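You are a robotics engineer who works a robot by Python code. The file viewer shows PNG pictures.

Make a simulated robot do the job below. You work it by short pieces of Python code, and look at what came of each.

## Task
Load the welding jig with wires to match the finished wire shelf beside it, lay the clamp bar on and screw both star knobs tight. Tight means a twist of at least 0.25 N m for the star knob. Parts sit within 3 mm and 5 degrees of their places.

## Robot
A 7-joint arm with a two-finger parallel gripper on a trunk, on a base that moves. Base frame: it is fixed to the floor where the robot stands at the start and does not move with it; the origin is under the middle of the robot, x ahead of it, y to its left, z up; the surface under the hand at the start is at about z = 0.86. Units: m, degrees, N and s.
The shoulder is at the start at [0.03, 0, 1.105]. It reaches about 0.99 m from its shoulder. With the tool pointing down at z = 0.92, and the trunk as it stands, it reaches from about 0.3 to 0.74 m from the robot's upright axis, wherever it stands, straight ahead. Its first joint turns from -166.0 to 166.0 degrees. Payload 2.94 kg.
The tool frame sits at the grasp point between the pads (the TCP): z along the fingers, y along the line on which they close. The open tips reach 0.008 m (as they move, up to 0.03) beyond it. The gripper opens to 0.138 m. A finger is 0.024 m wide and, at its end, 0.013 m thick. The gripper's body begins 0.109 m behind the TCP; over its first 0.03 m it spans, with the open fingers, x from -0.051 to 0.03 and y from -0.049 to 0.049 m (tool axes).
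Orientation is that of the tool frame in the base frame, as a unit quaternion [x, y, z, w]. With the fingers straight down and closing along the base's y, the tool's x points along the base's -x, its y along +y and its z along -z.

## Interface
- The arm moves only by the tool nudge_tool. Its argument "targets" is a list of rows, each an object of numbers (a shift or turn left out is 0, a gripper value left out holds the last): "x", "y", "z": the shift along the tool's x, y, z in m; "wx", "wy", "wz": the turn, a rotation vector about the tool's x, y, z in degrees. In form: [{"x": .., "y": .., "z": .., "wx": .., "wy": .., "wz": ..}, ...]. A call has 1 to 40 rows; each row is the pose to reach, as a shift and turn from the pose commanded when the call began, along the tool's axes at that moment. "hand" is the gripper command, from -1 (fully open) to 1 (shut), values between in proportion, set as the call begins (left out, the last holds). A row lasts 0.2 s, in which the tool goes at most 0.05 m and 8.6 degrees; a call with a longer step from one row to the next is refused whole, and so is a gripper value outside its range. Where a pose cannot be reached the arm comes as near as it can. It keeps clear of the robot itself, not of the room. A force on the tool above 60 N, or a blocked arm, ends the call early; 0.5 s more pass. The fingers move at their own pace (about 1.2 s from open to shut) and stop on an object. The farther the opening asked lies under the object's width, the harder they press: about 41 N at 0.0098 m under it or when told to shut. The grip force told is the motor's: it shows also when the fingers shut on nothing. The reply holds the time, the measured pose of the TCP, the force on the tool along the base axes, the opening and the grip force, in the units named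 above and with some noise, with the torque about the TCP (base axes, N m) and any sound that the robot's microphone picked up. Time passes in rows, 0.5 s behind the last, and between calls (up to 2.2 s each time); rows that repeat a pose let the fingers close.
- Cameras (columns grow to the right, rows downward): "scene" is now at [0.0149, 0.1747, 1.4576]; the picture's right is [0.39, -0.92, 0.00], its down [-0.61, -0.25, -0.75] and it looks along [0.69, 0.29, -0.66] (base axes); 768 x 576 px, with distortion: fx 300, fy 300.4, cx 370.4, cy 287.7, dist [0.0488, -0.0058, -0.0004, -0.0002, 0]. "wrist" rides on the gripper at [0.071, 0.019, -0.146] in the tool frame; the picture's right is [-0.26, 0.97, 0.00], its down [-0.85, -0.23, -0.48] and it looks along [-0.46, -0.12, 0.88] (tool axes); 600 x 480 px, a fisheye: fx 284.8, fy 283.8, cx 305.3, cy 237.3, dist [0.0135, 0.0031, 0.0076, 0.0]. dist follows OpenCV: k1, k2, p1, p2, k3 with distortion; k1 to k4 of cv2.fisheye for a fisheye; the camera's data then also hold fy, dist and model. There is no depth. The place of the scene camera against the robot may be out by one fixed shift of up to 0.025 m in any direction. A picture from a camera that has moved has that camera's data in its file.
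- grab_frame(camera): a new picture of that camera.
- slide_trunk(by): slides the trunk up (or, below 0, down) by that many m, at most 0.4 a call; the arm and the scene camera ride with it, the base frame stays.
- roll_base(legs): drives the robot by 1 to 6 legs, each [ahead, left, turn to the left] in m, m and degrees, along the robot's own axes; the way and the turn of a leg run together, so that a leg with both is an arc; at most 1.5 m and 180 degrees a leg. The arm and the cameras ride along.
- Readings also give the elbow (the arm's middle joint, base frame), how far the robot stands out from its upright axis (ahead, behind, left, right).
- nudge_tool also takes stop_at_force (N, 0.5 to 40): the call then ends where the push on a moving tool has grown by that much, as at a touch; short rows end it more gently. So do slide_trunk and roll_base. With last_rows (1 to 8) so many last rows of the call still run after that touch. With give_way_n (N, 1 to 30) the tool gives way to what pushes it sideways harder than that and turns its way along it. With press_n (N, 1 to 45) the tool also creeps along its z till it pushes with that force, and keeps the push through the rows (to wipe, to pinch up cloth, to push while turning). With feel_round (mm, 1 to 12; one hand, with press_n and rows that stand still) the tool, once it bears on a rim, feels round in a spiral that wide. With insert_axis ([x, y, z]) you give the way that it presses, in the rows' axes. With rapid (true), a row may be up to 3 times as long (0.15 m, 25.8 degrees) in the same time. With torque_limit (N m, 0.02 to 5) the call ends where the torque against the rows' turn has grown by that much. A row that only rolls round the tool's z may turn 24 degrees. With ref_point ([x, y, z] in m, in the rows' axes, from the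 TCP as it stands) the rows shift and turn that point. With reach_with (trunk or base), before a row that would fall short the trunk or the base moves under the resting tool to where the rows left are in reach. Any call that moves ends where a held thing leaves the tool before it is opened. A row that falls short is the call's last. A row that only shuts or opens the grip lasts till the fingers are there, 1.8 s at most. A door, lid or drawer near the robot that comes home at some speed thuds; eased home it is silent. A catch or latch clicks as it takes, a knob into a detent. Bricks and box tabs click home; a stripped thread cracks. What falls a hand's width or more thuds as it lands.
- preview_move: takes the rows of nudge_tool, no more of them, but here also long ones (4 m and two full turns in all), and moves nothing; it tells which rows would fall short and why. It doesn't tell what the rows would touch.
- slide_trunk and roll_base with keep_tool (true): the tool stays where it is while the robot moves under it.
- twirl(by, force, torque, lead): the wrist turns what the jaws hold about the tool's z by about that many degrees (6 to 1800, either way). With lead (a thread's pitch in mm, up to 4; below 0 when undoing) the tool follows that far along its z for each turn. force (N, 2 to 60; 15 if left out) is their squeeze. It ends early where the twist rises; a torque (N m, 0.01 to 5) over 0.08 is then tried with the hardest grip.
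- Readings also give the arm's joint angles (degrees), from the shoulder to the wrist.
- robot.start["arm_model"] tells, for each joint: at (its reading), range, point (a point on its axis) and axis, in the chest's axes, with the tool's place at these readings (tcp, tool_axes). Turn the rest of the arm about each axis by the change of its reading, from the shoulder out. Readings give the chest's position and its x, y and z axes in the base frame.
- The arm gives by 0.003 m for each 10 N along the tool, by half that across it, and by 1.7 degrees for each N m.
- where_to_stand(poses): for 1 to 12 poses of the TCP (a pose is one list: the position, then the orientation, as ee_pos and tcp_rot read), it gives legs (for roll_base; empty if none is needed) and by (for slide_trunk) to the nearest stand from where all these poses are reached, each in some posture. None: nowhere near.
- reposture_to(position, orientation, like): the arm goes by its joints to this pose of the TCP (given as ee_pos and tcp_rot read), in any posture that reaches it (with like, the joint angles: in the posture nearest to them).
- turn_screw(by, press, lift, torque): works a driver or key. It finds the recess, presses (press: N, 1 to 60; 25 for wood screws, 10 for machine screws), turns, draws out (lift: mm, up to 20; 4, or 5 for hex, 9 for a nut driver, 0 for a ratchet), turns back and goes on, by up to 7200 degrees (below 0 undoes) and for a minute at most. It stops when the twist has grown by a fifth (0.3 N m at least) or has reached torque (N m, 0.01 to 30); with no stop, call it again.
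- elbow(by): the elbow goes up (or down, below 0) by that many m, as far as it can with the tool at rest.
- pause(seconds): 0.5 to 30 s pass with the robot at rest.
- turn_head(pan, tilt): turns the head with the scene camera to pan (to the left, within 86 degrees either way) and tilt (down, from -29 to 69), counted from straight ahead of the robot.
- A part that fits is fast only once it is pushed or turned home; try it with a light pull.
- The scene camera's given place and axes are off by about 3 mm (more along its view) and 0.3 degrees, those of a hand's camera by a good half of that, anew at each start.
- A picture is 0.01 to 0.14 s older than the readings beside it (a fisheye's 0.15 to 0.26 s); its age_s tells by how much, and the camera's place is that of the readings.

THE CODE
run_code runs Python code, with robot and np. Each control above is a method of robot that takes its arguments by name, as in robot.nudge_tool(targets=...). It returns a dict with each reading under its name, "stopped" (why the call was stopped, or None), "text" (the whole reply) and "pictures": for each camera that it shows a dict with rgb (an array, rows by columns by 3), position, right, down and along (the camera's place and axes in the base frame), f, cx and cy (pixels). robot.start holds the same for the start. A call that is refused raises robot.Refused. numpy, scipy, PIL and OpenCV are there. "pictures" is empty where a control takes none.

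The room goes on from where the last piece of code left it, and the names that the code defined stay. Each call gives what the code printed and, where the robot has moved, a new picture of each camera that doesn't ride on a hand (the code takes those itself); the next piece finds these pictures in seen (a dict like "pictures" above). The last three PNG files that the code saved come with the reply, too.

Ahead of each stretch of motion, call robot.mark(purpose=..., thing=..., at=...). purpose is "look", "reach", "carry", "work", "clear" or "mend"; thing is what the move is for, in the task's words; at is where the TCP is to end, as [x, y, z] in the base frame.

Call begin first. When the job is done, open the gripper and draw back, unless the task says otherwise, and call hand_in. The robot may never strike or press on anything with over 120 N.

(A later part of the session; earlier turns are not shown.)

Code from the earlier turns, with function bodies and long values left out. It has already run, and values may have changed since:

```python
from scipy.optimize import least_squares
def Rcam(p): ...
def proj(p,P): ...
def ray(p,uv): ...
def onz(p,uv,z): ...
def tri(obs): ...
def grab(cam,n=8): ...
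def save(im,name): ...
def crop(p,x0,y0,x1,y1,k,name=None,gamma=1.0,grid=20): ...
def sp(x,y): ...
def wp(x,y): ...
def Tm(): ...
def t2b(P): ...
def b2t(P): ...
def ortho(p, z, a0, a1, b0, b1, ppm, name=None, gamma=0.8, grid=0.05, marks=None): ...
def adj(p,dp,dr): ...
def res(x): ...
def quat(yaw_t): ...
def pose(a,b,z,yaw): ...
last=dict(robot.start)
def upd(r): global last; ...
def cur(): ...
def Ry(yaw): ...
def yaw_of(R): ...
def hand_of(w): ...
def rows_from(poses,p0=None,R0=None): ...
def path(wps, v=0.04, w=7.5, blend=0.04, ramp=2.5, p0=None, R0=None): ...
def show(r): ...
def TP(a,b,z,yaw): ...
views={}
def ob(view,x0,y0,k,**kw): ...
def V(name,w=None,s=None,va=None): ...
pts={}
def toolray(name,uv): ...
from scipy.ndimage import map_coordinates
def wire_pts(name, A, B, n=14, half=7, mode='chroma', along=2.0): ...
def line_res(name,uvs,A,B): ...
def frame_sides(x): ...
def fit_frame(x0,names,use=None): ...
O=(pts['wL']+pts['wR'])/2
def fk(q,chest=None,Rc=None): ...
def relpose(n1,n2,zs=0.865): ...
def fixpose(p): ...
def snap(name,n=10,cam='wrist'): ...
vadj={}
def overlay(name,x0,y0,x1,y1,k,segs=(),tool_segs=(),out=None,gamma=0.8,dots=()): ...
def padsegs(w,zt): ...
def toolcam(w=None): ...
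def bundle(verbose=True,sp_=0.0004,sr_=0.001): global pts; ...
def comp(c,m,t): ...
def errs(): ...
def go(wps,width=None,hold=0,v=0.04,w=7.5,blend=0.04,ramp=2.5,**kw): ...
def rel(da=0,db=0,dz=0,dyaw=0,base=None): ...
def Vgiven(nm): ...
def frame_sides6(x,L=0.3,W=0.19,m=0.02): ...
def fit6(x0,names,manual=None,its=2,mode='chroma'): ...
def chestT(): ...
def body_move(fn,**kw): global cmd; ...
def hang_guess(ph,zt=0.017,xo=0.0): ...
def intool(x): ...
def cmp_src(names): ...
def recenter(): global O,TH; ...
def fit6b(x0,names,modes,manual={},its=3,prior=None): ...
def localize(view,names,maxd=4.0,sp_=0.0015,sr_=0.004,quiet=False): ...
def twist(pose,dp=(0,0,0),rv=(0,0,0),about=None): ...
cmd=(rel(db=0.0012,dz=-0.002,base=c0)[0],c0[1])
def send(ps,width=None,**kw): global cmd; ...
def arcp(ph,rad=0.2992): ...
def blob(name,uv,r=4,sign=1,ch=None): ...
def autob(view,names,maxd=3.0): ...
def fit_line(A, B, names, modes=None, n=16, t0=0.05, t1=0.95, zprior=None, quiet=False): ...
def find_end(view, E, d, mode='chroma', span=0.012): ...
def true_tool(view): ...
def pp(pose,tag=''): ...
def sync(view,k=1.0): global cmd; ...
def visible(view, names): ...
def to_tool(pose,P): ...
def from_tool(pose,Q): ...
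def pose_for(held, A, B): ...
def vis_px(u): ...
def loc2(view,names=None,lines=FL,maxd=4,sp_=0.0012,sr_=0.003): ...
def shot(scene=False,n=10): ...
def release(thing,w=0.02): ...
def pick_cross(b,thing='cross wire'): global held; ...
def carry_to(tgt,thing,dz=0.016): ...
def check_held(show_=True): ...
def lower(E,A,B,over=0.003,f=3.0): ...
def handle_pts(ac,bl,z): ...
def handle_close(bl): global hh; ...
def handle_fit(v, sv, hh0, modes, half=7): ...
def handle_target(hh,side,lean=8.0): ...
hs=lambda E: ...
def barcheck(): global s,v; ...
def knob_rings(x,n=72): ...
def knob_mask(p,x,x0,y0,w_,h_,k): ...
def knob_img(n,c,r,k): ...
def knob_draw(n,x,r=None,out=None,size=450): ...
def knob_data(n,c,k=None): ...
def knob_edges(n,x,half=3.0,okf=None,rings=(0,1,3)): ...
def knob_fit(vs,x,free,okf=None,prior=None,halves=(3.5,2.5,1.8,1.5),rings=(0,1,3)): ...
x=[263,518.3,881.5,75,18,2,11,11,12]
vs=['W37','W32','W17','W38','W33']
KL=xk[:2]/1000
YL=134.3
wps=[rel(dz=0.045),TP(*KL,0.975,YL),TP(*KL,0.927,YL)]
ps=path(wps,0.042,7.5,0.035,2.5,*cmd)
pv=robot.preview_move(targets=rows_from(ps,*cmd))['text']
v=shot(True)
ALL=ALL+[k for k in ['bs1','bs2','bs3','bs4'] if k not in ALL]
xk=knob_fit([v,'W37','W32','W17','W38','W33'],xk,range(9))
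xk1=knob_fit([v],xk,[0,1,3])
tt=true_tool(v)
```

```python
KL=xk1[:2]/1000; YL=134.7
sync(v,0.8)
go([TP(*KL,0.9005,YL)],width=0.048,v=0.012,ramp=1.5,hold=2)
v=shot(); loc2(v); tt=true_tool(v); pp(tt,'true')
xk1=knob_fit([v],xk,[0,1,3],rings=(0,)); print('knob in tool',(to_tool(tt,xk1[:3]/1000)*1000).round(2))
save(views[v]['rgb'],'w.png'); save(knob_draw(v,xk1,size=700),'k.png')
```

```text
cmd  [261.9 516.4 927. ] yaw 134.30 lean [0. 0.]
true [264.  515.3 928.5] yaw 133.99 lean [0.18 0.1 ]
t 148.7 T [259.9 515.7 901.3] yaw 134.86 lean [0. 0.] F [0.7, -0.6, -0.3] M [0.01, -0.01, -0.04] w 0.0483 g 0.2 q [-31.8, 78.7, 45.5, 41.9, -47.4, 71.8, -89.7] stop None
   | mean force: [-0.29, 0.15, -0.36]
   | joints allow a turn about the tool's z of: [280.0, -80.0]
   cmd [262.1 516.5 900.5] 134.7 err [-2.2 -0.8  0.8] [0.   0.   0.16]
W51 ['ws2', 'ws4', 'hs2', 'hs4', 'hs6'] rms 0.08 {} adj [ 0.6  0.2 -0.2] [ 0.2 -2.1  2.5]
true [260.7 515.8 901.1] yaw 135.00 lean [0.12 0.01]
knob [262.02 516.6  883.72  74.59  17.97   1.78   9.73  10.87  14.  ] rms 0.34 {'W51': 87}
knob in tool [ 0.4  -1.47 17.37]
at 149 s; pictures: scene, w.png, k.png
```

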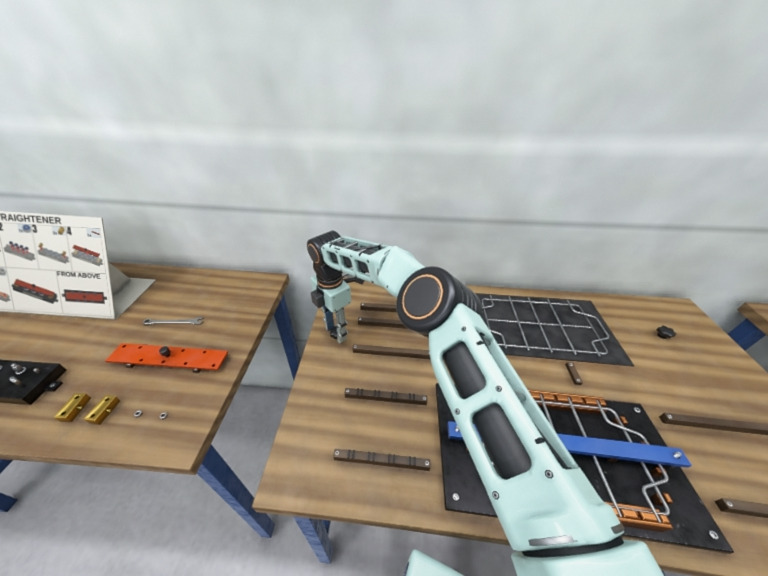

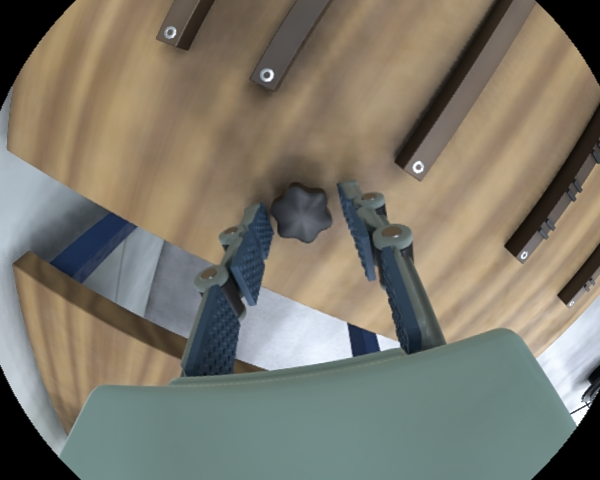

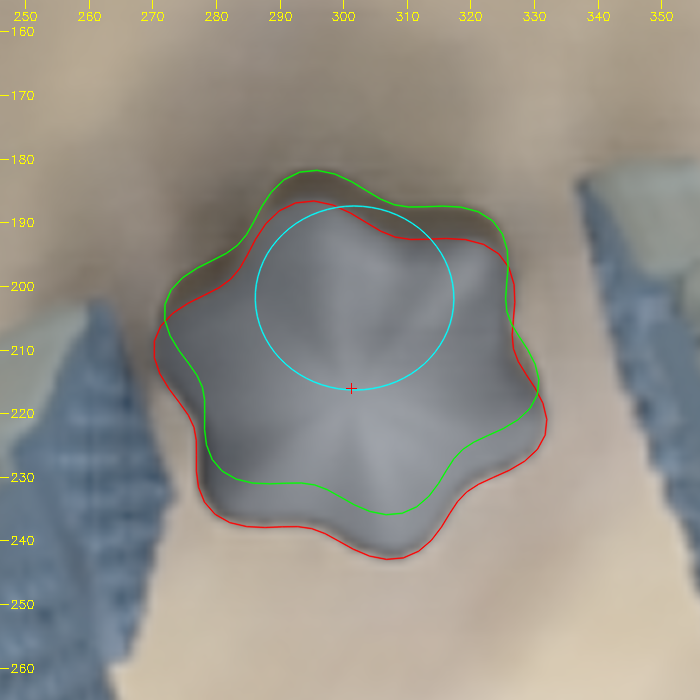

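```python
send([cmd]*3,hand=1.0)
assert 0.031<last['gripper_width']<0.039
v=shot(); loc2(v); tt=true_tool(v); pp(tt,'true')
xk1=knob_fit([v],xk1,[0,1,3],rings=(0,)); KT=to_tool(tt,xk1[:3]/1000); print('knob in tool',(KT*1000).round(2)); vg=v; xkg=xk1.copy()
SL=np.array([0.0006,0.2048]); YS=195
# hub's underside is 23.7 mm under the top rim
zhov=0.920+0.006+0.0237+KT[2]
robot.mark(purpose='carry',thing='left star knob',at=list(t2b([*SL,zhov-0.008])))
wps=[rel(dz=0.08),TP(*SL,0.99,YS),TP(*SL,zhov,YS)]
ps=path(wps,0.042,7.5,0.035,2.5,*cmd); pv=robot.preview_move(targets=rows_from(ps,*cmd))['text']; print(len(ps),pv)
assert pv.startswith('every row')
send(ps+[ps[-1]]*3)
v=shot(True); s='S'+v[1:]; loc2(v); tt=true_tool(v); pp(tt,'true')
save(views[v]['rgb'],'w.png')
```

```text
t 149.9 T [259.9 515.7 901. ] yaw 134.86 lean [0. 0.] F [0.2, 0.2, -0.2] M [-0.01, 0.0, 0.01] w 0.0387 g 40.4 q [-31.8, 78.7, 45.5, 41.9, -47.4, 71.7, -89.7] stop None
   | mean force: [-0.09, -0.21, -0.01]
   | joints allow a turn about the tool's z of: [280.0, -80.0]
   cmd [262.1 516.5 900.5] 134.7 err [-2.2 -0.8  0.5] [0.   0.   0.16]
W52 ['ws2', 'ws4', 'hs2', 'hs4', 'hs6'] rms 0.07 {} adj [0.6 0.2 0.2] [ 0.1 -2.4  2.6]
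true [260.7 515.8 901.1] yaw 135.01 lean [0.14 0.01]
knob [261.12 515.57 883.72  75.05  17.97   1.78   9.73  10.87  14.  ] rms 0.44 {'W52': 85}
knob in tool [ 0.46 -0.08 17.4 ]
15 every row is in reach
t 153.6 T [ -1.5 203.6 967.2] yaw -164.99 lean [-0.23  0.23] F [0.1, -0.4, -0.3] M [0.03, 0.01, 0.03] w 0.0387 g 39.0 q [35.8, 41.2, 66.4, 134.7, -59.5, 44.1, -136.8] stop None
   | mean force: [0.04, -0.07, -0.44]
   | joints allow a turn about the tool's z of: [360.0, -40.0]
   cmd [  0.6 204.8 967.1] -165.0 err [-2.1 -1.2  0.1] [0.23 0.23 0.01]
W53 ['scrFR', 'scrBL', 'ws2', 'ws3', 'ws4'] rms 0.17 {'front': (17, 0.03), 'back': (18, -0.55), 'right': (8, 0.17), 'left': (7, 0.42)} adj [ 0.5 -0.8 -0.5] [-0.1  0.2  0.8]
true [ -1.  202.7 966.7] yaw -164.95 lean [-0.24  0.23]
at 154 s; pictures: scene, w.png
```

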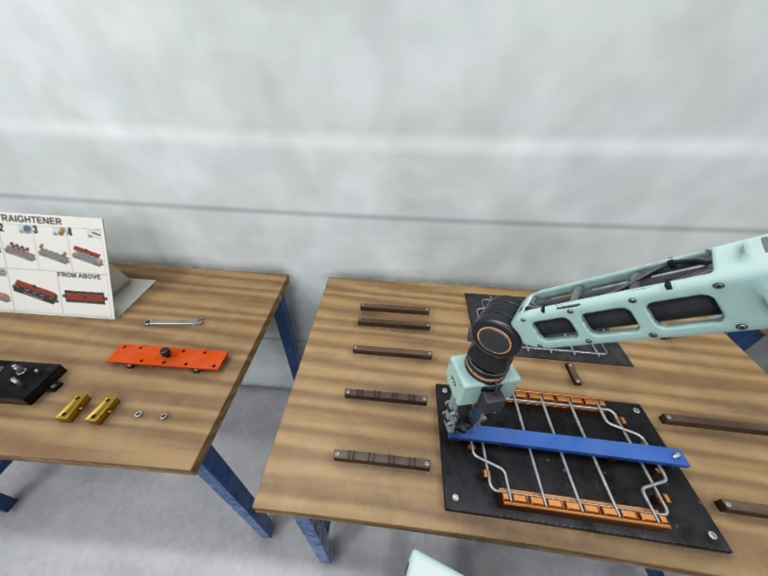

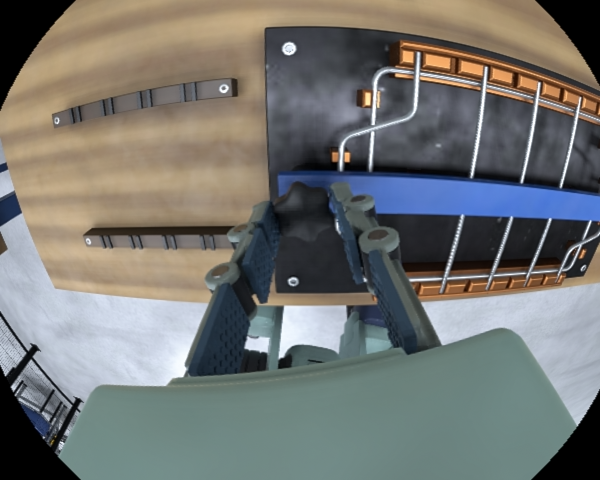

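```python
loc2(v,['scrFR','scrBL','scrFL','ws2','ws3','ws4']); tt=true_tool(v); pp(tt,'true')
HB=KT+[0,0,0.0237]
print('hub',(from_tool(tt,HB)*1000).round(1))
xh=xkg.copy(); xh[:3]=from_tool(tt,KT)*1000; xh[3]=75+YS-YL
xh2=knob_fit([v],xh,[0,1,3],rings=(0,),halves=(2,1.5)); print('knob in tool',(to_tool(tt,xh2[:3]/1000)*1000).round(2))
save(knob_draw(v,xh2,size=600),'k.png')
segs=[(t2b([a,-0.22,0.9105]),t2b([a,0.222,0.9105])) for a in (-0.0145,0.0155)]+[(t2b([-0.0145,0.222,0.9105]),t2b([0.0155,0.222,0.9105]))]
overlay(v,250,150,450,300,6,segs,(),'o.png',dots=[pts['tipL'],pts['scrFL']])
```

```text
W53 ['scrFR', 'scrBL', 'scrFL', 'ws2', 'ws3', 'ws4'] rms 0.17 {'front': (17, 0.04), 'back': (18, -0.53), 'right': (8, 0.2), 'left': (7, 0.54)} adj [ 0.6 -0.9 -0.4] [0.1 0.4 1. ]
true [ -0.9 202.6 966.8] yaw -164.94 lean [-0.25  0.24]
hub [ -0.7 203.  925.7]
knob [ -0.04 203.13 949.4  134.75  17.97   1.78   9.73  10.87  14.  ] rms 0.49 {'W53': 56}
knob in tool [ 1.06 -0.19 17.4 ]
at 154 s; pictures: k.png, o.png
```

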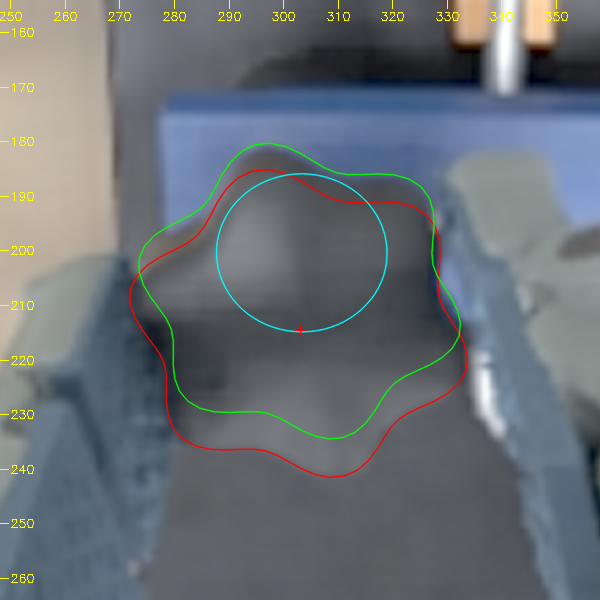

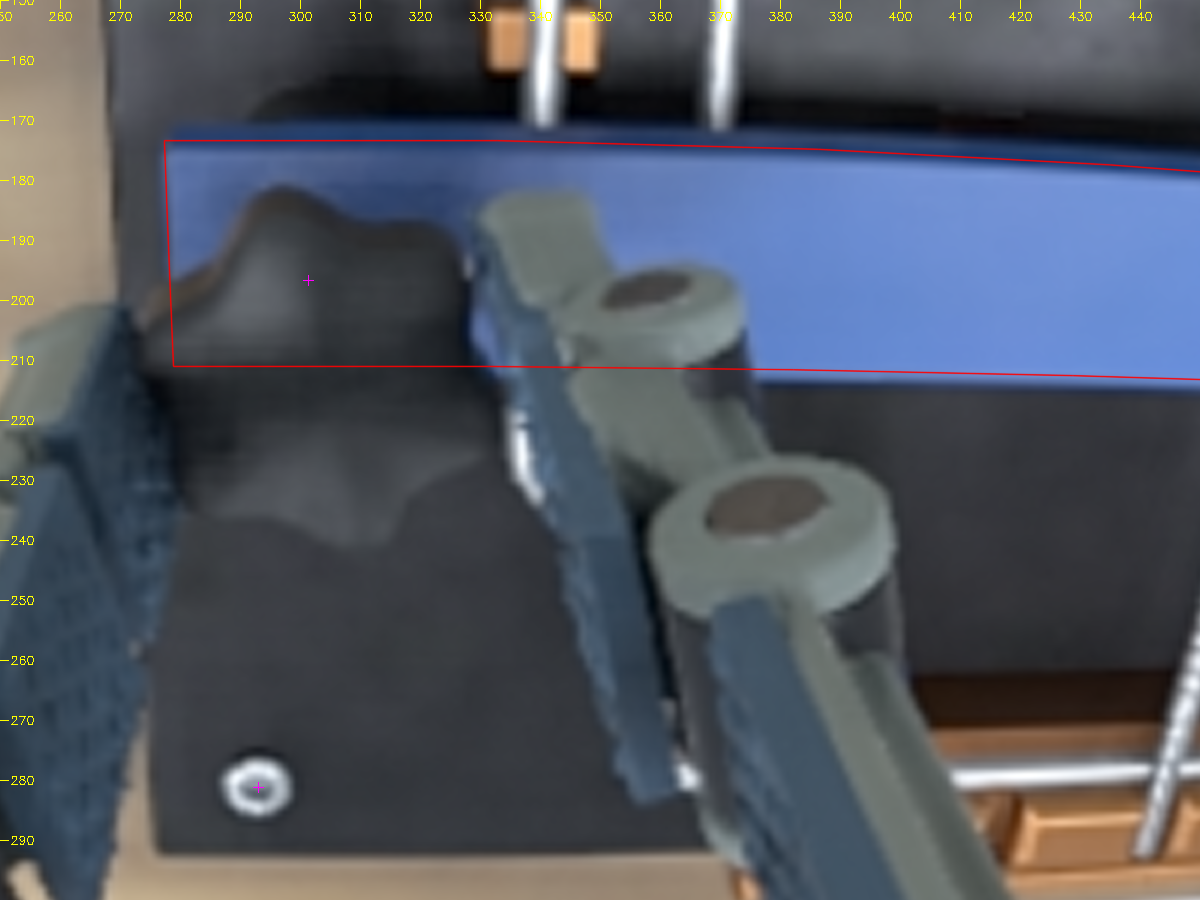

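```python
p1=twist(cmd,(0.0009,0.0018,-0.003),(-0.2,-0.2,0),about=cmd[0]+[0,0,-0.041])
ps=path([p1,(p1[0]-[0,0,0.012],p1[1])],0.002,5,0,1,*cmd)
send(ps,stop_at_force=2.5)
def kcheck(names=None):
    global v,s
    v=shot(); loc2(v,names); tt=true_tool(v); pp(tt,'true'); print('hub',(from_tool(tt,HB)*1000).round(1)); save(views[v]['rgb'],'w.png'); return tt
tt=kcheck(['scrFR','scrBL','scrFL','ws2','ws3','ws4'])
```

```text
t 155.2 T [ -0.1 206.4 962.5] yaw -164.99 lean [ 0.45 -0.24] F [-1.2, 0.1, -0.1] M [-0.04, 0.02, -0.02] w 0.0387 g 38.5 q [33.8, 41.2, 64.9, 134.8, -61.1, 43.3, -134.7] stop stopped in row 6: the force on the tool changed by as much as was asked; the commanded pose now lies on the row's line, as far along as the tool got
   | joints allow a turn about the tool's z of: [360.0, -40.0]
   | stopped in row 6: the force on the tool changed by as much as was asked; the commanded pose now lies on the row's line, as far along as the tool got
   cmd [  1.4 206.7 962.5] -165.0 err [-1.5 -0.4 -0. ] [-0.04 -0.25  0.01]
W54 ['scrFR', 'scrBL', 'scrFL', 'ws2', 'ws3', 'ws4'] rms 0.26 {'front': (17, 0.16), 'back': (18, -0.66), 'right': (8, -0.04), 'left': (7, 0.67)} adj [ 0.9 -0.7 -0.9] [1.2 0.5 0.3]
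true [  0.7 205.9 961.6] yaw -164.98 lean [ 0.43 -0.17]
hub [  1.4 205.9 920.5]
at 155 s; pictures: scene, w.png
```

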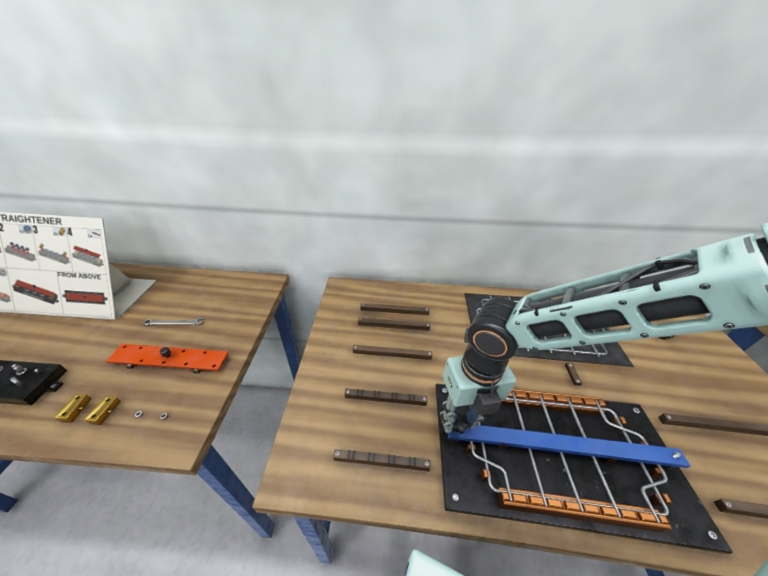

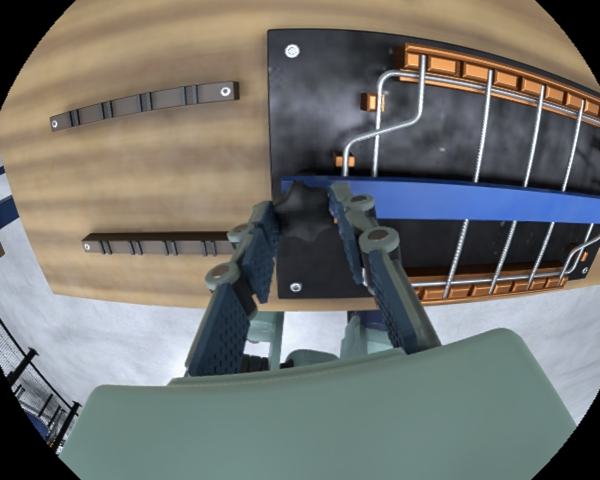

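```python
p1=twist(cmd,(-0.0007,-0.0008,0),(0.1,0.2,0),about=cmd[0]+[0,0,-0.041])
ps=[p1]+[(p1[0]-[0,0,0.001*i],p1[1]) for i in range(0,7)]
send(ps,stop_at_force=4)
tt=kcheck(['scrFR','scrBL','scrFL','ws2','ws3','ws4'])
```

```text
t 156.3 T [  1.7 204.9 961.7] yaw -164.99 lean [0. 0.] F [0.1, -0.6, -0.3] M [-0.01, 0.01, -0.03] w 0.0387 g 39.0 q [34.2, 41.6, 65.0, 134.5, -60.6, 43.6, -135.6] stop stopped in row 3: the force on the tool changed by as much as was asked; the commanded pose now lies on the row's line, as far along as the tool got
   | joints allow a turn about the tool's z of: [360.0, -40.0]
   | stopped in row 3: the force on the tool changed by as much as was asked; the commanded pose now lies on the row's line, as far along as the tool got
   cmd [  0.8 205.9 961.7] -165.0 err [ 0.9 -1.  -0. ] [0.1  0.   0.01]
W55 ['scrFR', 'scrBL', 'scrFL', 'ws2', 'ws3', 'ws4'] rms 0.21 {'front': (17, 0.23), 'back': (18, -0.65), 'right': (8, -0.05), 'left': (8, 0.57)} adj [-0.6  0.2 -0.5] [1.1 2.4 2.2]
true [  0.8 205.1 961.4] yaw -164.87 lean [-0.14  0.06]
hub [  1.1 205.3 920.3]
at 156 s; pictures: scene, w.png
```

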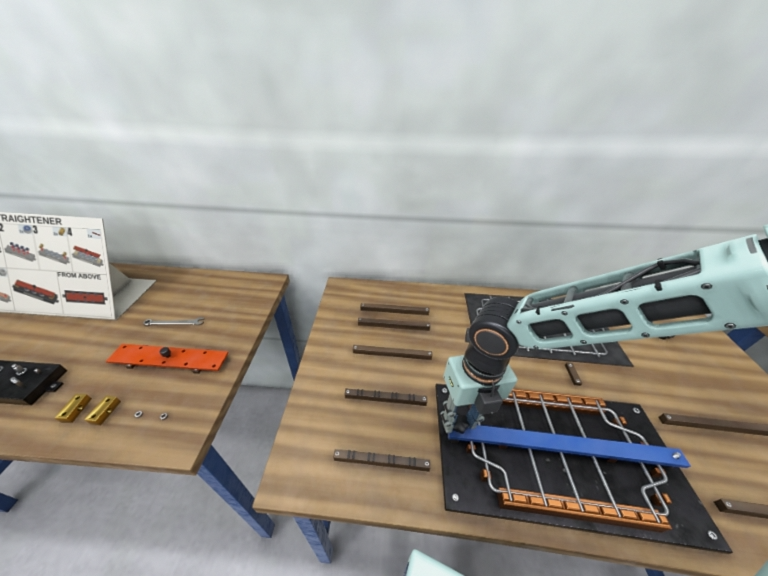

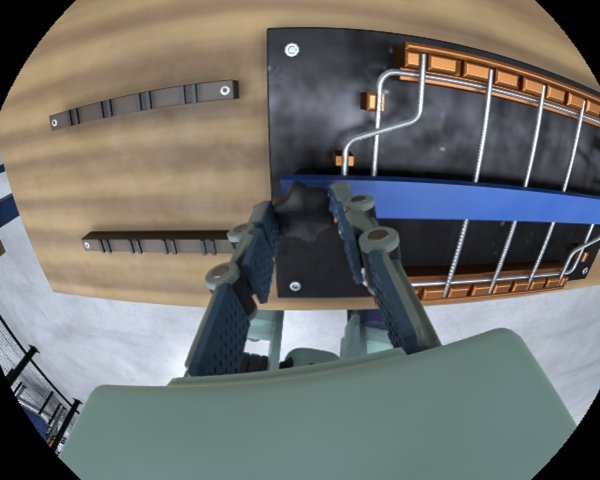

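```python
robot.mark(purpose='work',thing='left star knob',at=list(t2b([*SL,0.952])))
def roll(angles,dx=0,dy=0,dz=None,**kw):
    global cmd
    rows=[dict(x=dx,y=dy,z=0.0 if dz is None else float(dz[i]),wz=float(a)) for i,a in enumerate(angles)]
    r=upd(robot.nudge_tool(targets=rows,**kw)); cmd=cur(); show(r); return r
d=cmd[1].inv().apply(Tm()@np.array([-0.0004,-0.0004,0]))
roll([0,0,0,6,16,30,45,60,75,90,105,115,120,120,120],float(d[0]),float(d[1]),press_n=5,torque_limit=0.2)
tt=kcheck()
```

```text
t 159.6 T [  1.  204.8 957.8] yaw 74.99 lean [0.2  0.11] F [1.6, -0.9, 6.8] M [-0.03, 0.09, 0.05] w 0.0387 g 39.4 q [12.8, 27.2, 38.3, 134.5, -36.3, 28.4, -36.6] stop None
   | mean force: [1.62, 0.38, 4.66]
   | joints allow a turn about the tool's z of: [300.0, -160.0]
W56 ['scrFL', 'scrBL', 'ws1', 'hs1', 'bs1', 'bs2'] rms 0.31 {'back': (14, -0.66), 'left': (15, 0.24)} adj [ 0.2  0.8 -0.5] [-2.3  3.4  2.9]
true [  0.5 205.4 957. ] yaw 75.16 lean [ 0.   -0.02]
hub [  0.5 204.9 915.9]
at 160 s; pictures: scene, w.png
```

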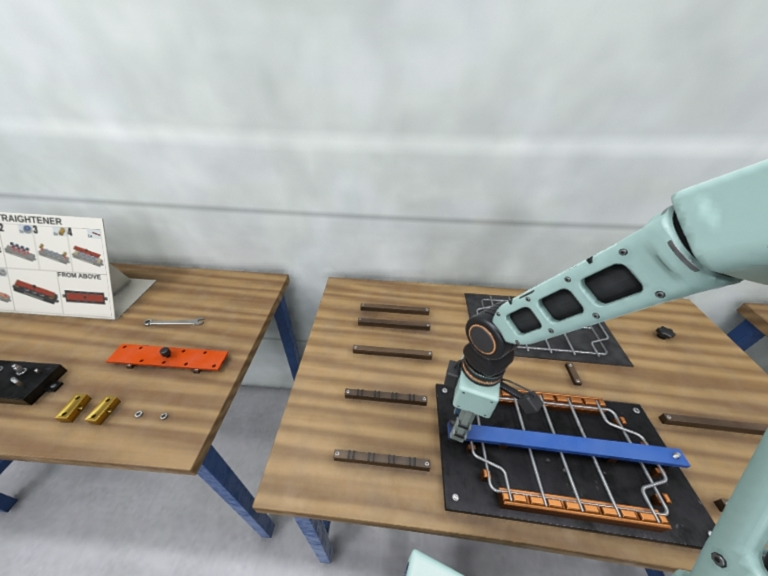

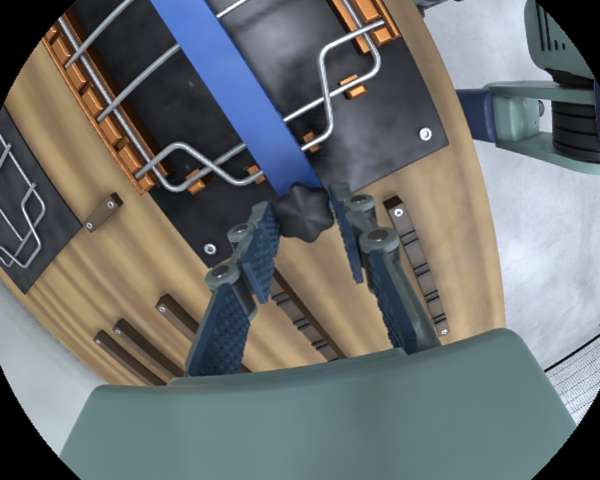

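```python
z0=last['ee_pos'][2]
roll([8,24,44,64,84,104,124,144,164,176,180,180,180],press_n=5,torque_limit=0.2)
tt=kcheck(); print('dz',(last['ee_pos'][2]-z0)*1000)
```

```text
t 162.5 T [ -0.6 204.  957.6] yaw -105.17 lean [ 0.21 -0.14] F [0.2, -2.9, 2.7] M [-0.03, 0.12, 0.06] w 0.0387 g 40.1 q [-30.2, 22.3, -9.3, 134.7, 8.4, 23.3, 102.3] stop None
   | mean force: [0.49, -2.8, 4.53]
   | joints allow a turn about the tool's z of: [120.0, -340.0]
W57 ['scrFL', 'scrBL', 'ws1', 'ws3', 'hs1', 'bs1', 'bs2', 'bs3', 'bs4'] rms 0.22 {'front': (5, -0.22), 'back': (12, -0.68), 'left': (5, 1.05)} adj [ 0.8 -0.4 -0.8] [1.4 2.4 5.2]
true [  0.2 203.7 956.8] yaw -104.87 lean [ 0.08 -0.06]
hub [  0.3 204.1 915.7]
dz -0.19999999999997797
at 163 s; pictures: scene, w.png
```

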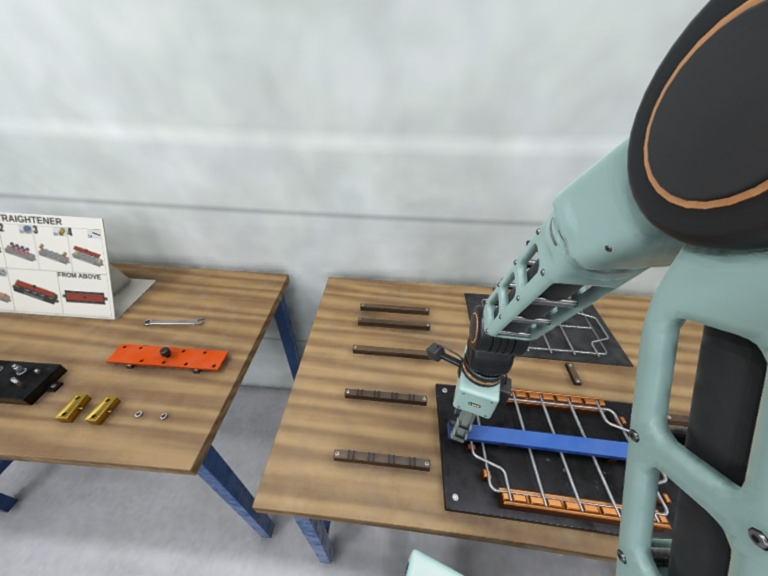

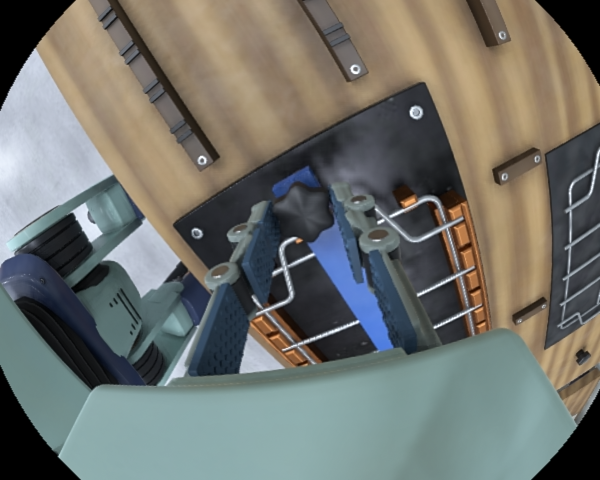

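```python
r=upd(robot.twirl(by=1080,force=15,torque=0.4,lead=1.25)); cmd=cur(); show(r)
v=shot(); loc2(v); tt=true_tool(v); pp(tt,'true'); save(views[v]['rgb'],'w.png')
```

```text
t 228.9 T [  1.1 205.9 953. ] yaw -105.49 lean [-0.19  0.81] F [0.0, 0.5, 0.2] M [-0.06, -0.03, 0.01] w 0.0571 g 0.1 q [-39.7, 24.1, -20.7, 134.5, 22.5, 24.6, 88.8] stop None
   | mean force: [-0.1, -0.04, -0.24]
   | fingers rolled: 1080.0
   | strokes: 8
W58 ['scrFL', 'scrBL', 'ws1', 'ws3', 'hs1', 'bs1', 'bs2', 'bs3', 'bs4'] rms 0.22 {'front': (4, -0.2), 'back': (12, -0.62), 'left': (4, 1.13)} adj [-0.6 -2.   0.3] [ 0.3  0.2 -0.2]
true [  0.5 204.  953.2] yaw -105.50 lean [-0.2   0.83]
at 229 s; pictures: scene, w.png
```

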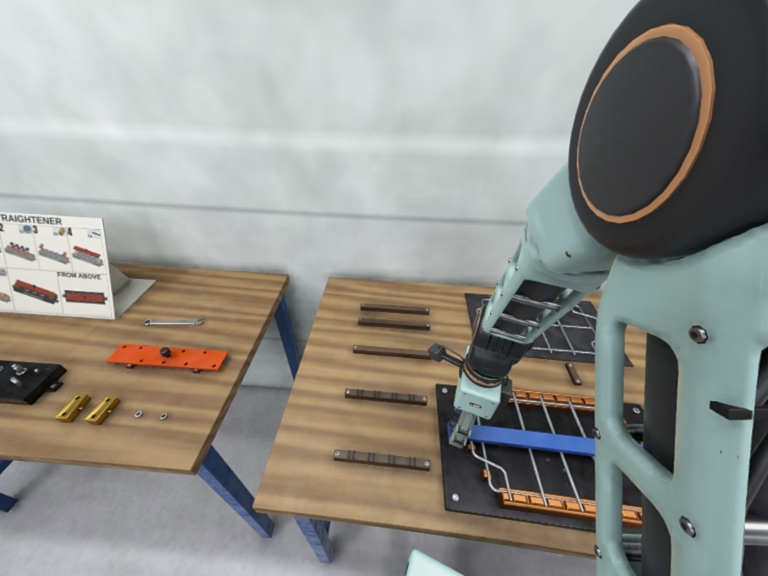

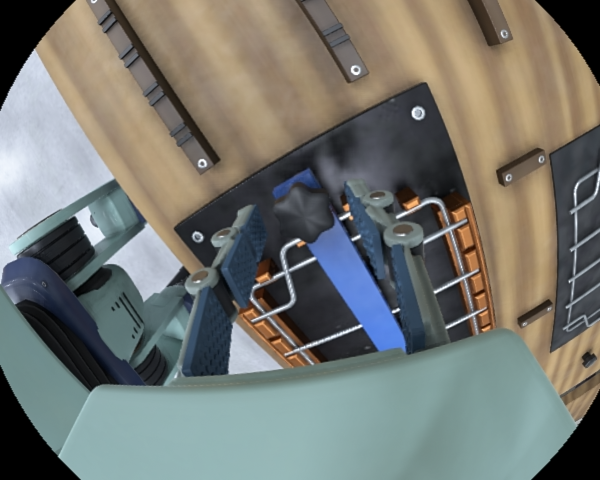

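```python
print(r['text'][-300:])
T_=[]
for n in ['W57','W58']:
    best=None
    t_=true_tool(n); x=xkg.copy(); x[:3]=[0.5,204.6,from_tool(t_,KT)[2]*1000]; x[3]=(75+yaw_of(t_[1])-YL)%60
    x=knob_fit([n],x,[0,1,3],rings=(0,),halves=(3,2,1.5)); print((to_tool(t_,x[:3]/1000)*1000).round(2))
    x[:2]=[0.5,204.6]; x=knob_fit([n],x,[2,3],rings=(0,),halves=(2,1.5))
    T_.append(knob_draw(n,x,size=600))
save(np.hstack(T_),'k.png')
```

```text
runk travel left (down, up): [-0.436, 0.017]
robot x, y, heading: [-0.0023, 0.4649, 0.3]
stands out: [0.395, 0.283, 0.283, 0.283]
chest position: [-0.0, 0.4634, 1.2158]
chest axes: [[1.0, 0.002, 0.0], [-0.002, 1.0, 0.0], [0.0, 0.0, 1.0]]
head pan, tilt: [22.7, 41.3]
fingers rolled: 1080.0
strokes: 8
knob [  0.36 204.12 939.37  14.77  17.97   1.78   9.73  10.87  14.  ] rms 0.32 {'W57': 77}
[ 0.5   0.03 17.4 ]
knob [  0.5  204.6  940.45  15.03  17.97   1.78   9.73  10.87  14.  ] rms 0.41 {'W57': 78}
knob [  0.51 204.15 935.85  13.58  17.97   1.78   9.73  10.87  14.  ] rms 0.39 {'W58': 78}
[-0.05  0.1  17.4 ]
knob [  0.5  204.6  936.62  13.9   17.97   1.78   9.73  10.87  14.  ] rms 0.52 {'W58': 78}
at 229 s; pictures: k.png
```

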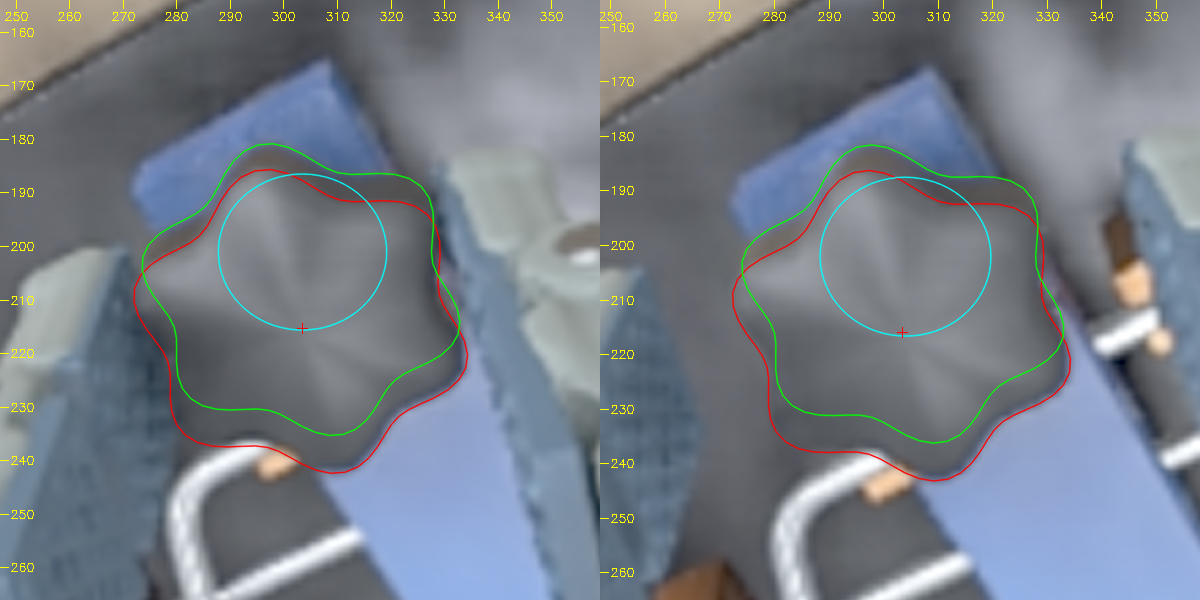

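```python
r=upd(robot.twirl(by=900,force=15,torque=0.4,lead=1.25)); cmd=cur(); show(r)
v=shot(); loc2(v); tt=true_tool(v); pp(tt,'true'); save(views[v]['rgb'],'w.png')
```

```text
t 250.4 T [  1.1 205.8 952.6] yaw -53.05 lean [0.4  0.98] F [0.8, 1.0, 0.1] M [-0.03, -0.01, 0.04] w 0.0571 g 0.0 q [-27.6, 22.7, -7.4, 135.1, 10.1, 22.2, 47.8] stop the twist at the wrist rose to the torque asked for
   | mean force: [0.05, 0.14, -0.24]
   | fingers rolled: 103.0
   | strokes: 4
   | stopped: the twist at the wrist rose to the torque asked for
W59 ['scrFL', 'ws1', 'ws3', 'hs1', 'hs3', 'hs5', 'bs2'] rms 0.20 {'front': (15, -0.57), 'back': (5, -0.39), 'left': (5, 0.84)} adj [-0.4 -1.7  0.2] [-1.1  0.   0.1]
true [  0.7 203.9 952.9] yaw -53.04 lean [0.4  0.91]
at 250 s; pictures: scene, w.png
```

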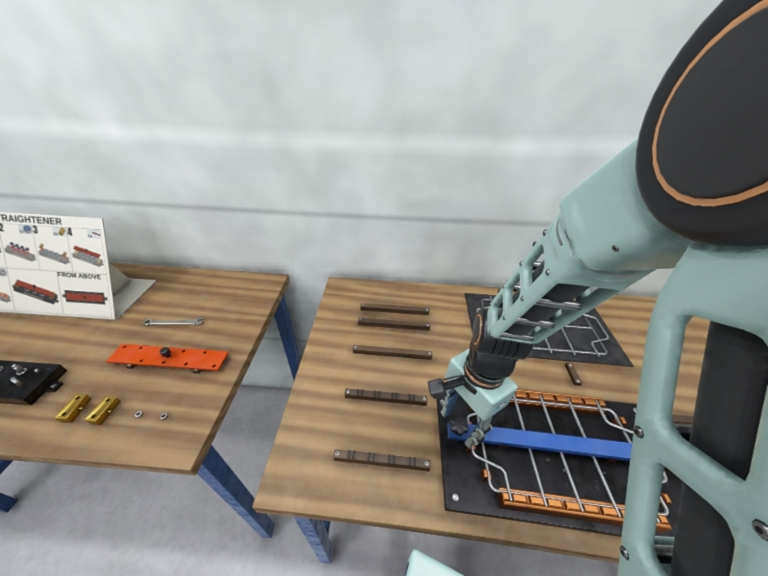

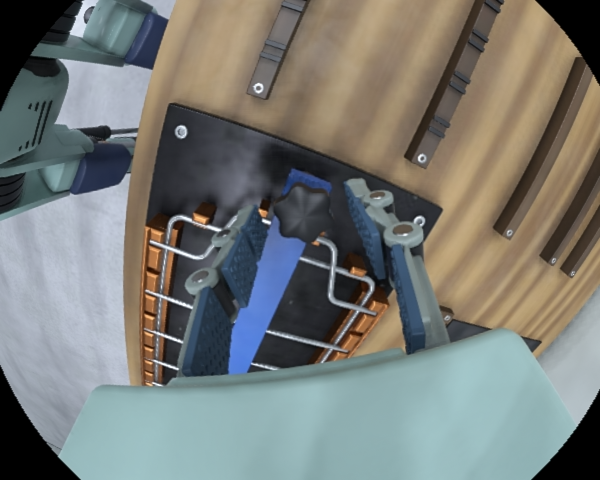

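```python
x=xkg.copy(); x[:3]=[362.2,-418.9,883.7]
best=[]
for th in range(0,60,15):
    x[3]=th; best.append(knob_fit(['W9','W10','W0','W4'],x,[0,1,3],halves=(2.5,2,1.5)))
xr=best[0]
save(np.vstack([np.hstack([knob_draw(n,b_,size=300) for n in ['W9','W10','W4','S53']]) for b_ in best[::2]]),'k.png')
print(robot.where_to_stand(poses=[[*t2b([0.362,-0.419,0.9]),*Ry(90).as_quat()],[*t2b([0.0,-0.2057,0.955]),*Ry(90).as_quat()]])['text'])
```

```text
knob [ 361.62 -419.13  883.7    -3.37   17.97    1.78    9.73   10.87   14.  ] rms 0.44 {'W9': 151, 'W10': 161, 'W0': 181, 'W4': 128}
knob [ 361.63 -419.14  883.7    -3.49   17.97    1.78    9.73   10.87   14.  ] rms 0.44 {'W9': 151, 'W10': 160, 'W0': 181, 'W4': 128}
knob [ 361.63 -419.14  883.7    56.5    17.97    1.78    9.73   10.87   14.  ] rms 0.44 {'W9': 151, 'W10': 160, 'W0': 181, 'W4': 127}
knob [ 361.64 -419.14  883.7    56.5    17.97    1.78    9.73   10.87   14.  ] rms 0.44 {'W9': 151, 'W10': 160, 'W0': 181, 'W4': 128}
legs: [[0.3, -0.3, 0.0], [0.0, 0.0, 15.0]]
by: -0.4
at 250 s; pictures: scene, k.png
```

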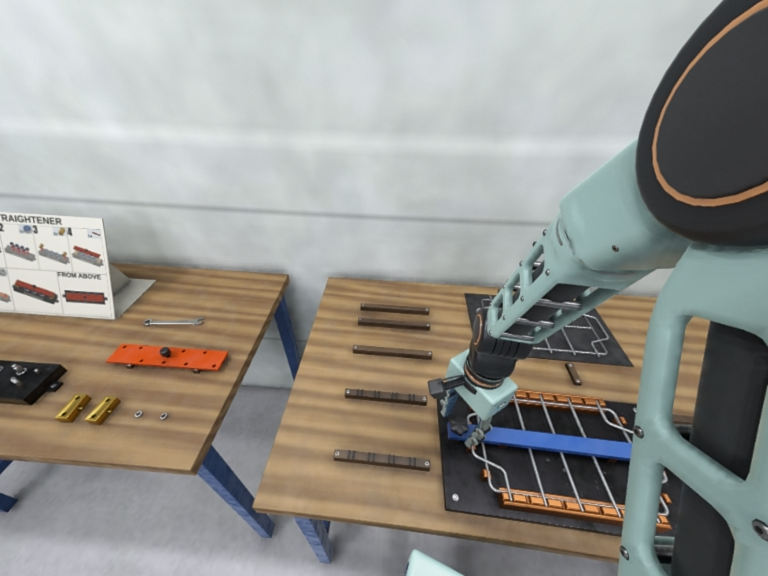

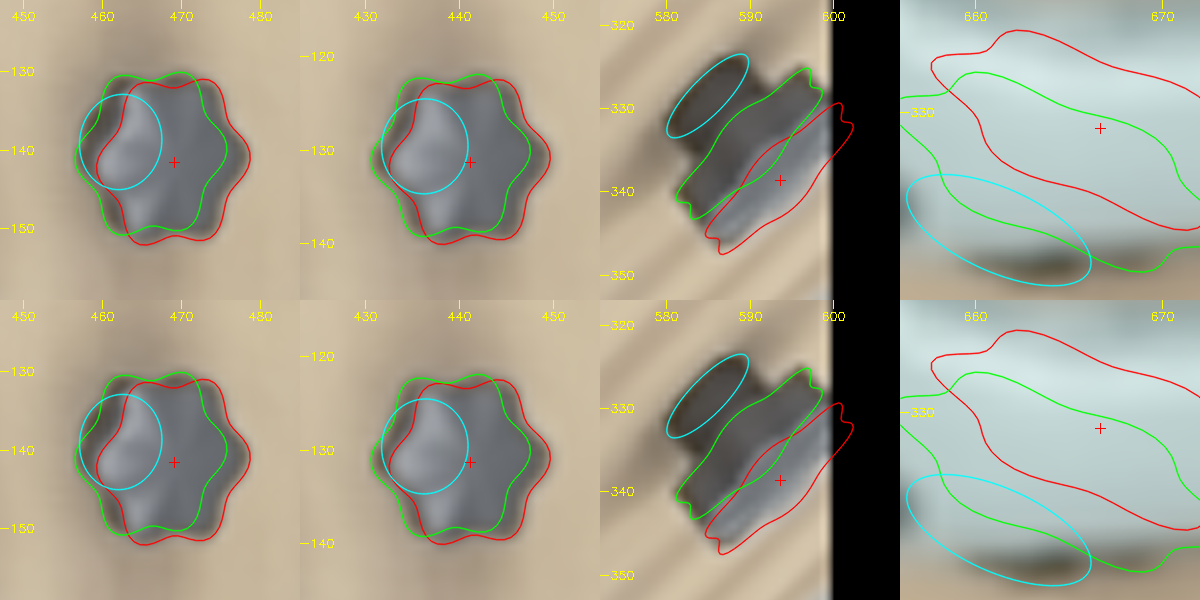

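```python
xr=best[2].copy()
robot.mark(purpose='clear',thing='left star knob',at=list(t2b([0.04,0.2,1.02])))
go([rel(dz=0.04),TP(0.04,0.2,1.02,-10)],v=0.03,blend=0.02)
robot.mark(purpose='reach',thing='right star knob',at=list(t2b([0.3616,-0.4191,0.9005])))
body_move(robot.roll_base,legs=[[0.149,-0.4325,0]])
v=shot(); loc2(v,maxd=6); pp(true_tool(v),'true'); pp(cmd,'cmd'); save(views[v]['rgb'],'w.png')
```

```text
t 252.7 T [  40.1  197.7 1020.6] yaw -10.37 lean [-0.17  0.28] F [0.1, -0.1, -0.7] M [0.04, 0.01, 0.02] w 0.0571 g 0.0 q [-21.3, 16.9, -1.4, 125.9, 0.9, 37.3, 12.9] stop None
   | joints allow a turn about the tool's z of: [220.0, -240.0]
   cmd [  40.  200. 1020.] -10.0 err [ 0.1 -2.3  0.6] [ 0.28  0.17 -0.37]
t 256.9 T [  57.3 -263.3 1020.1] yaw -10.25 lean [-0.14  0.39] F [0.4, -0.9, -0.7] M [0.05, 0.02, 0.02] w 0.0571 g 0.0 q [-21.2, 16.9, -1.4, 125.9, 1.0, 37.3, 12.9] stop None
   err [ 1.4 -2.1 -0.8] [ 0.34  0.15 -0.43] base [-350. -276.    0.] -16.39 chest [0.1488, 0.0251, 1.2166] [0.436, 0.283, 0.283, 0.283]
W60 ['fs1', 'bs1', 'bs2', 'bs3', 'bs4'] rms 0.21 {'back': (20, -0.4), 'right': (16, -0.14)} adj [0.  4.5 0.2] [-2.1  1.5 -0.1]
true [  57.1 -259.1 1020.3] yaw -10.26 lean [-0.23  0.27]
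cmd [  55.8 -261.2 1020.9] yaw -9.82 lean [0.01 0.05]
at 257 s; pictures: scene, w.png
```

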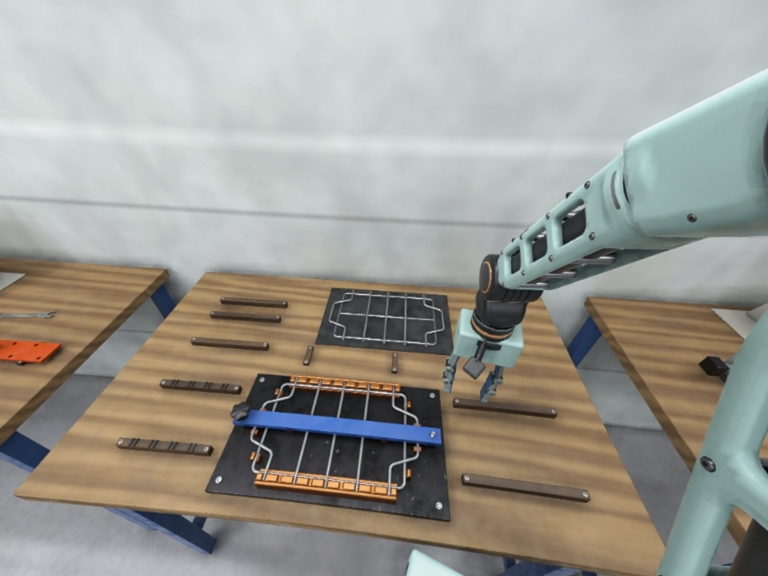

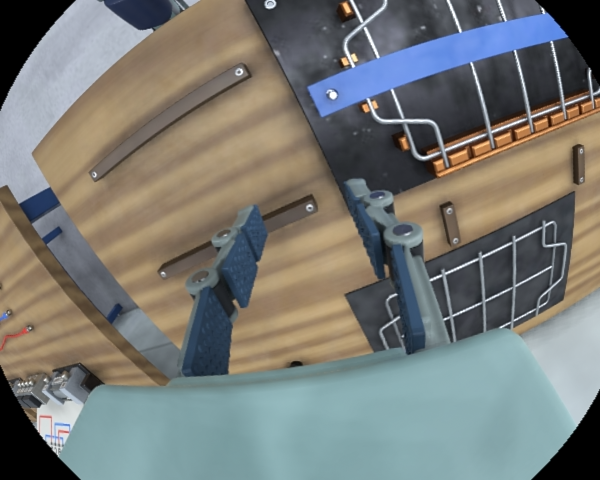

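```python
loc2(v,['scrFR','fs1','fs2','fs3','fs4','bs1','bs2','bs3','bs4'],maxd=8,sp_=0.005)
d=-vadj[v][:3].copy(); d[2]=0; print(d)
O=O+d
for k in pts: pts[k]=pts[k]+d
for n in views:
    vadj[n]=vadj.get(n,np.zeros(6)).copy(); vadj[n][:3]+=d
ALL=ALL+[k for k in ['fs2','fs4'] if k not in ALL]
loc2(v,['scrFR','fs1','fs2','fs3','fs4','bs1','bs2','bs3','bs4']); pp(true_tool(v),'true'); pp(cmd,'cmd')
P=pts['tipR']; u=blob(v,proj(V(v),P),5,1); print(u,proj(V(v),P))
overlay(v,295,65,385,135,10,out='o.png',dots=[pts['tipR']])
KR=xr[:2]/1000; YR=56.5
sync(v,0.5)
wps=[TP(*KR,0.975,YR),TP(*KR,0.927,YR)]
ps=path(wps,0.042,7.5,0.035,2.5,*cmd); pv=robot.preview_move(targets=rows_from(ps+path([TP(*KR,0.9,YR)],0.04,7.5,0,1,*ps[-1]),*cmd))['text']; print(len(ps),pv)
```

```text
W60 ['fs1', 'fs2', 'fs3', 'fs4', 'bs1', 'bs2', 'bs3', 'bs4'] rms 0.16 {'back': (20, -0.41), 'right': (16, -0.33)} adj [-0.2  5.2  0.5] [-4.3  0.8 -0.2]
[ 0.00167912 -0.00497416  0.        ]
W60 ['fs1', 'fs2', 'fs3', 'fs4', 'bs1', 'bs2', 'bs3', 'bs4'] rms 0.16 {'back': (20, -0.42), 'right': (16, -0.33)} adj [-0.   0.   0.4] [-4.4  0.6 -0.2]
true [  57.  -258.7 1020.6] yaw -10.27 lean [-0.18  0.14]
cmd [  55.7 -255.9 1020.9] yaw -9.82 lean [0.01 0.05]
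(np.float64(332.6030584939609), np.float64(94.48192928978001)) [332.27155307  94.9271439 ]
cmd  [  55.7 -255.9 1020.9] yaw -9.82 lean [0.01 0.05]
true [  57.  -258.7 1020.6] yaw -10.27 lean [-0.18  0.14]
13 every row is in reach
at 257 s; pictures: scene, o.png
```

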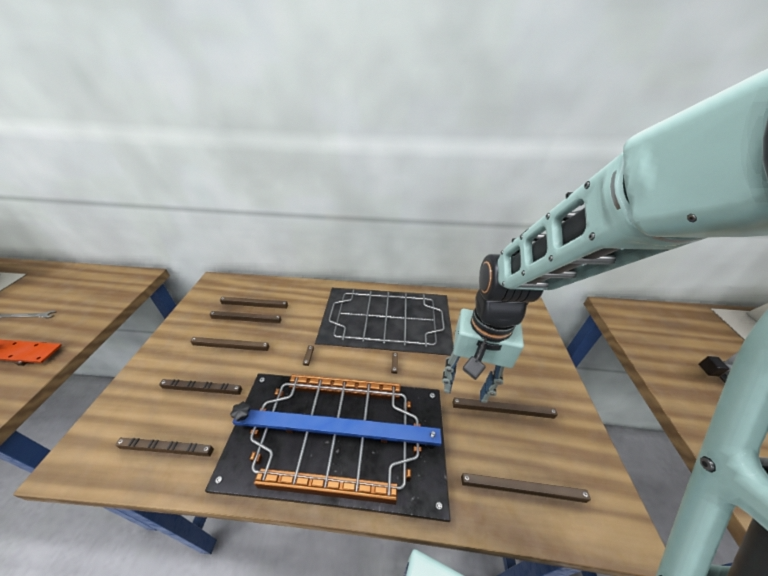

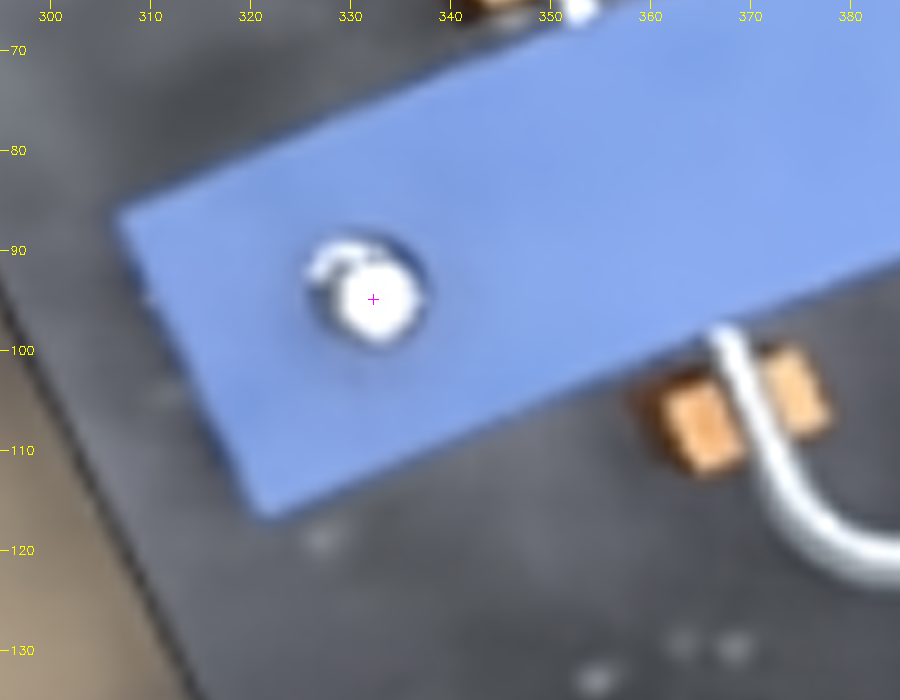

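```python
print((b2t(onz(V(v),u,0.9203))*1000).round(1))
send(ps+[ps[-1]]*3,width=0.054)
v=shot(); tt=true_tool(v); pp(tt,'tool by reading')
xr1=knob_fit([v],xr,[0,1,3],halves=(5,3.5,2.5,1.5)); print('knob in tool',(to_tool(tt,xr1[:3]/1000)*1000).round(2))
save(views[v]['rgb'],'w.png'); save(knob_draw(v,xr1,size=600),'k.png')
```

```text
[   0.2 -205.4  920.3]
t 260.1 T [ 361.8 -421.5  927.7] yaw 56.38 lean [-0.04  0.11] F [0.3, 0.8, 0.8] M [-0.01, 0.02, 0.01] w 0.054 g 0.1 q [-1.4, 73.7, 11.5, 36.4, -11.5, 70.5, -64.3] stop None
   | mean force: [0.33, 0.09, -0.11]
   | joints allow a turn about the tool's z of: [250.0, -110.0]
   cmd [ 361.6 -419.1  927. ] 56.5 err [ 0.1 -2.4  0.7] [ 0.11  0.04 -0.12]
tool by reading [ 361.8 -421.5  927.7] yaw 56.38 lean [-0.04  0.11]
knob [ 361.49 -414.61  883.7    56.65   17.97    1.78    9.73   10.87   14.  ] rms 0.31 {'W61': 127}
knob in tool [-5.55  4.   44.01]
at 260 s; pictures: scene, w.png, k.png
```

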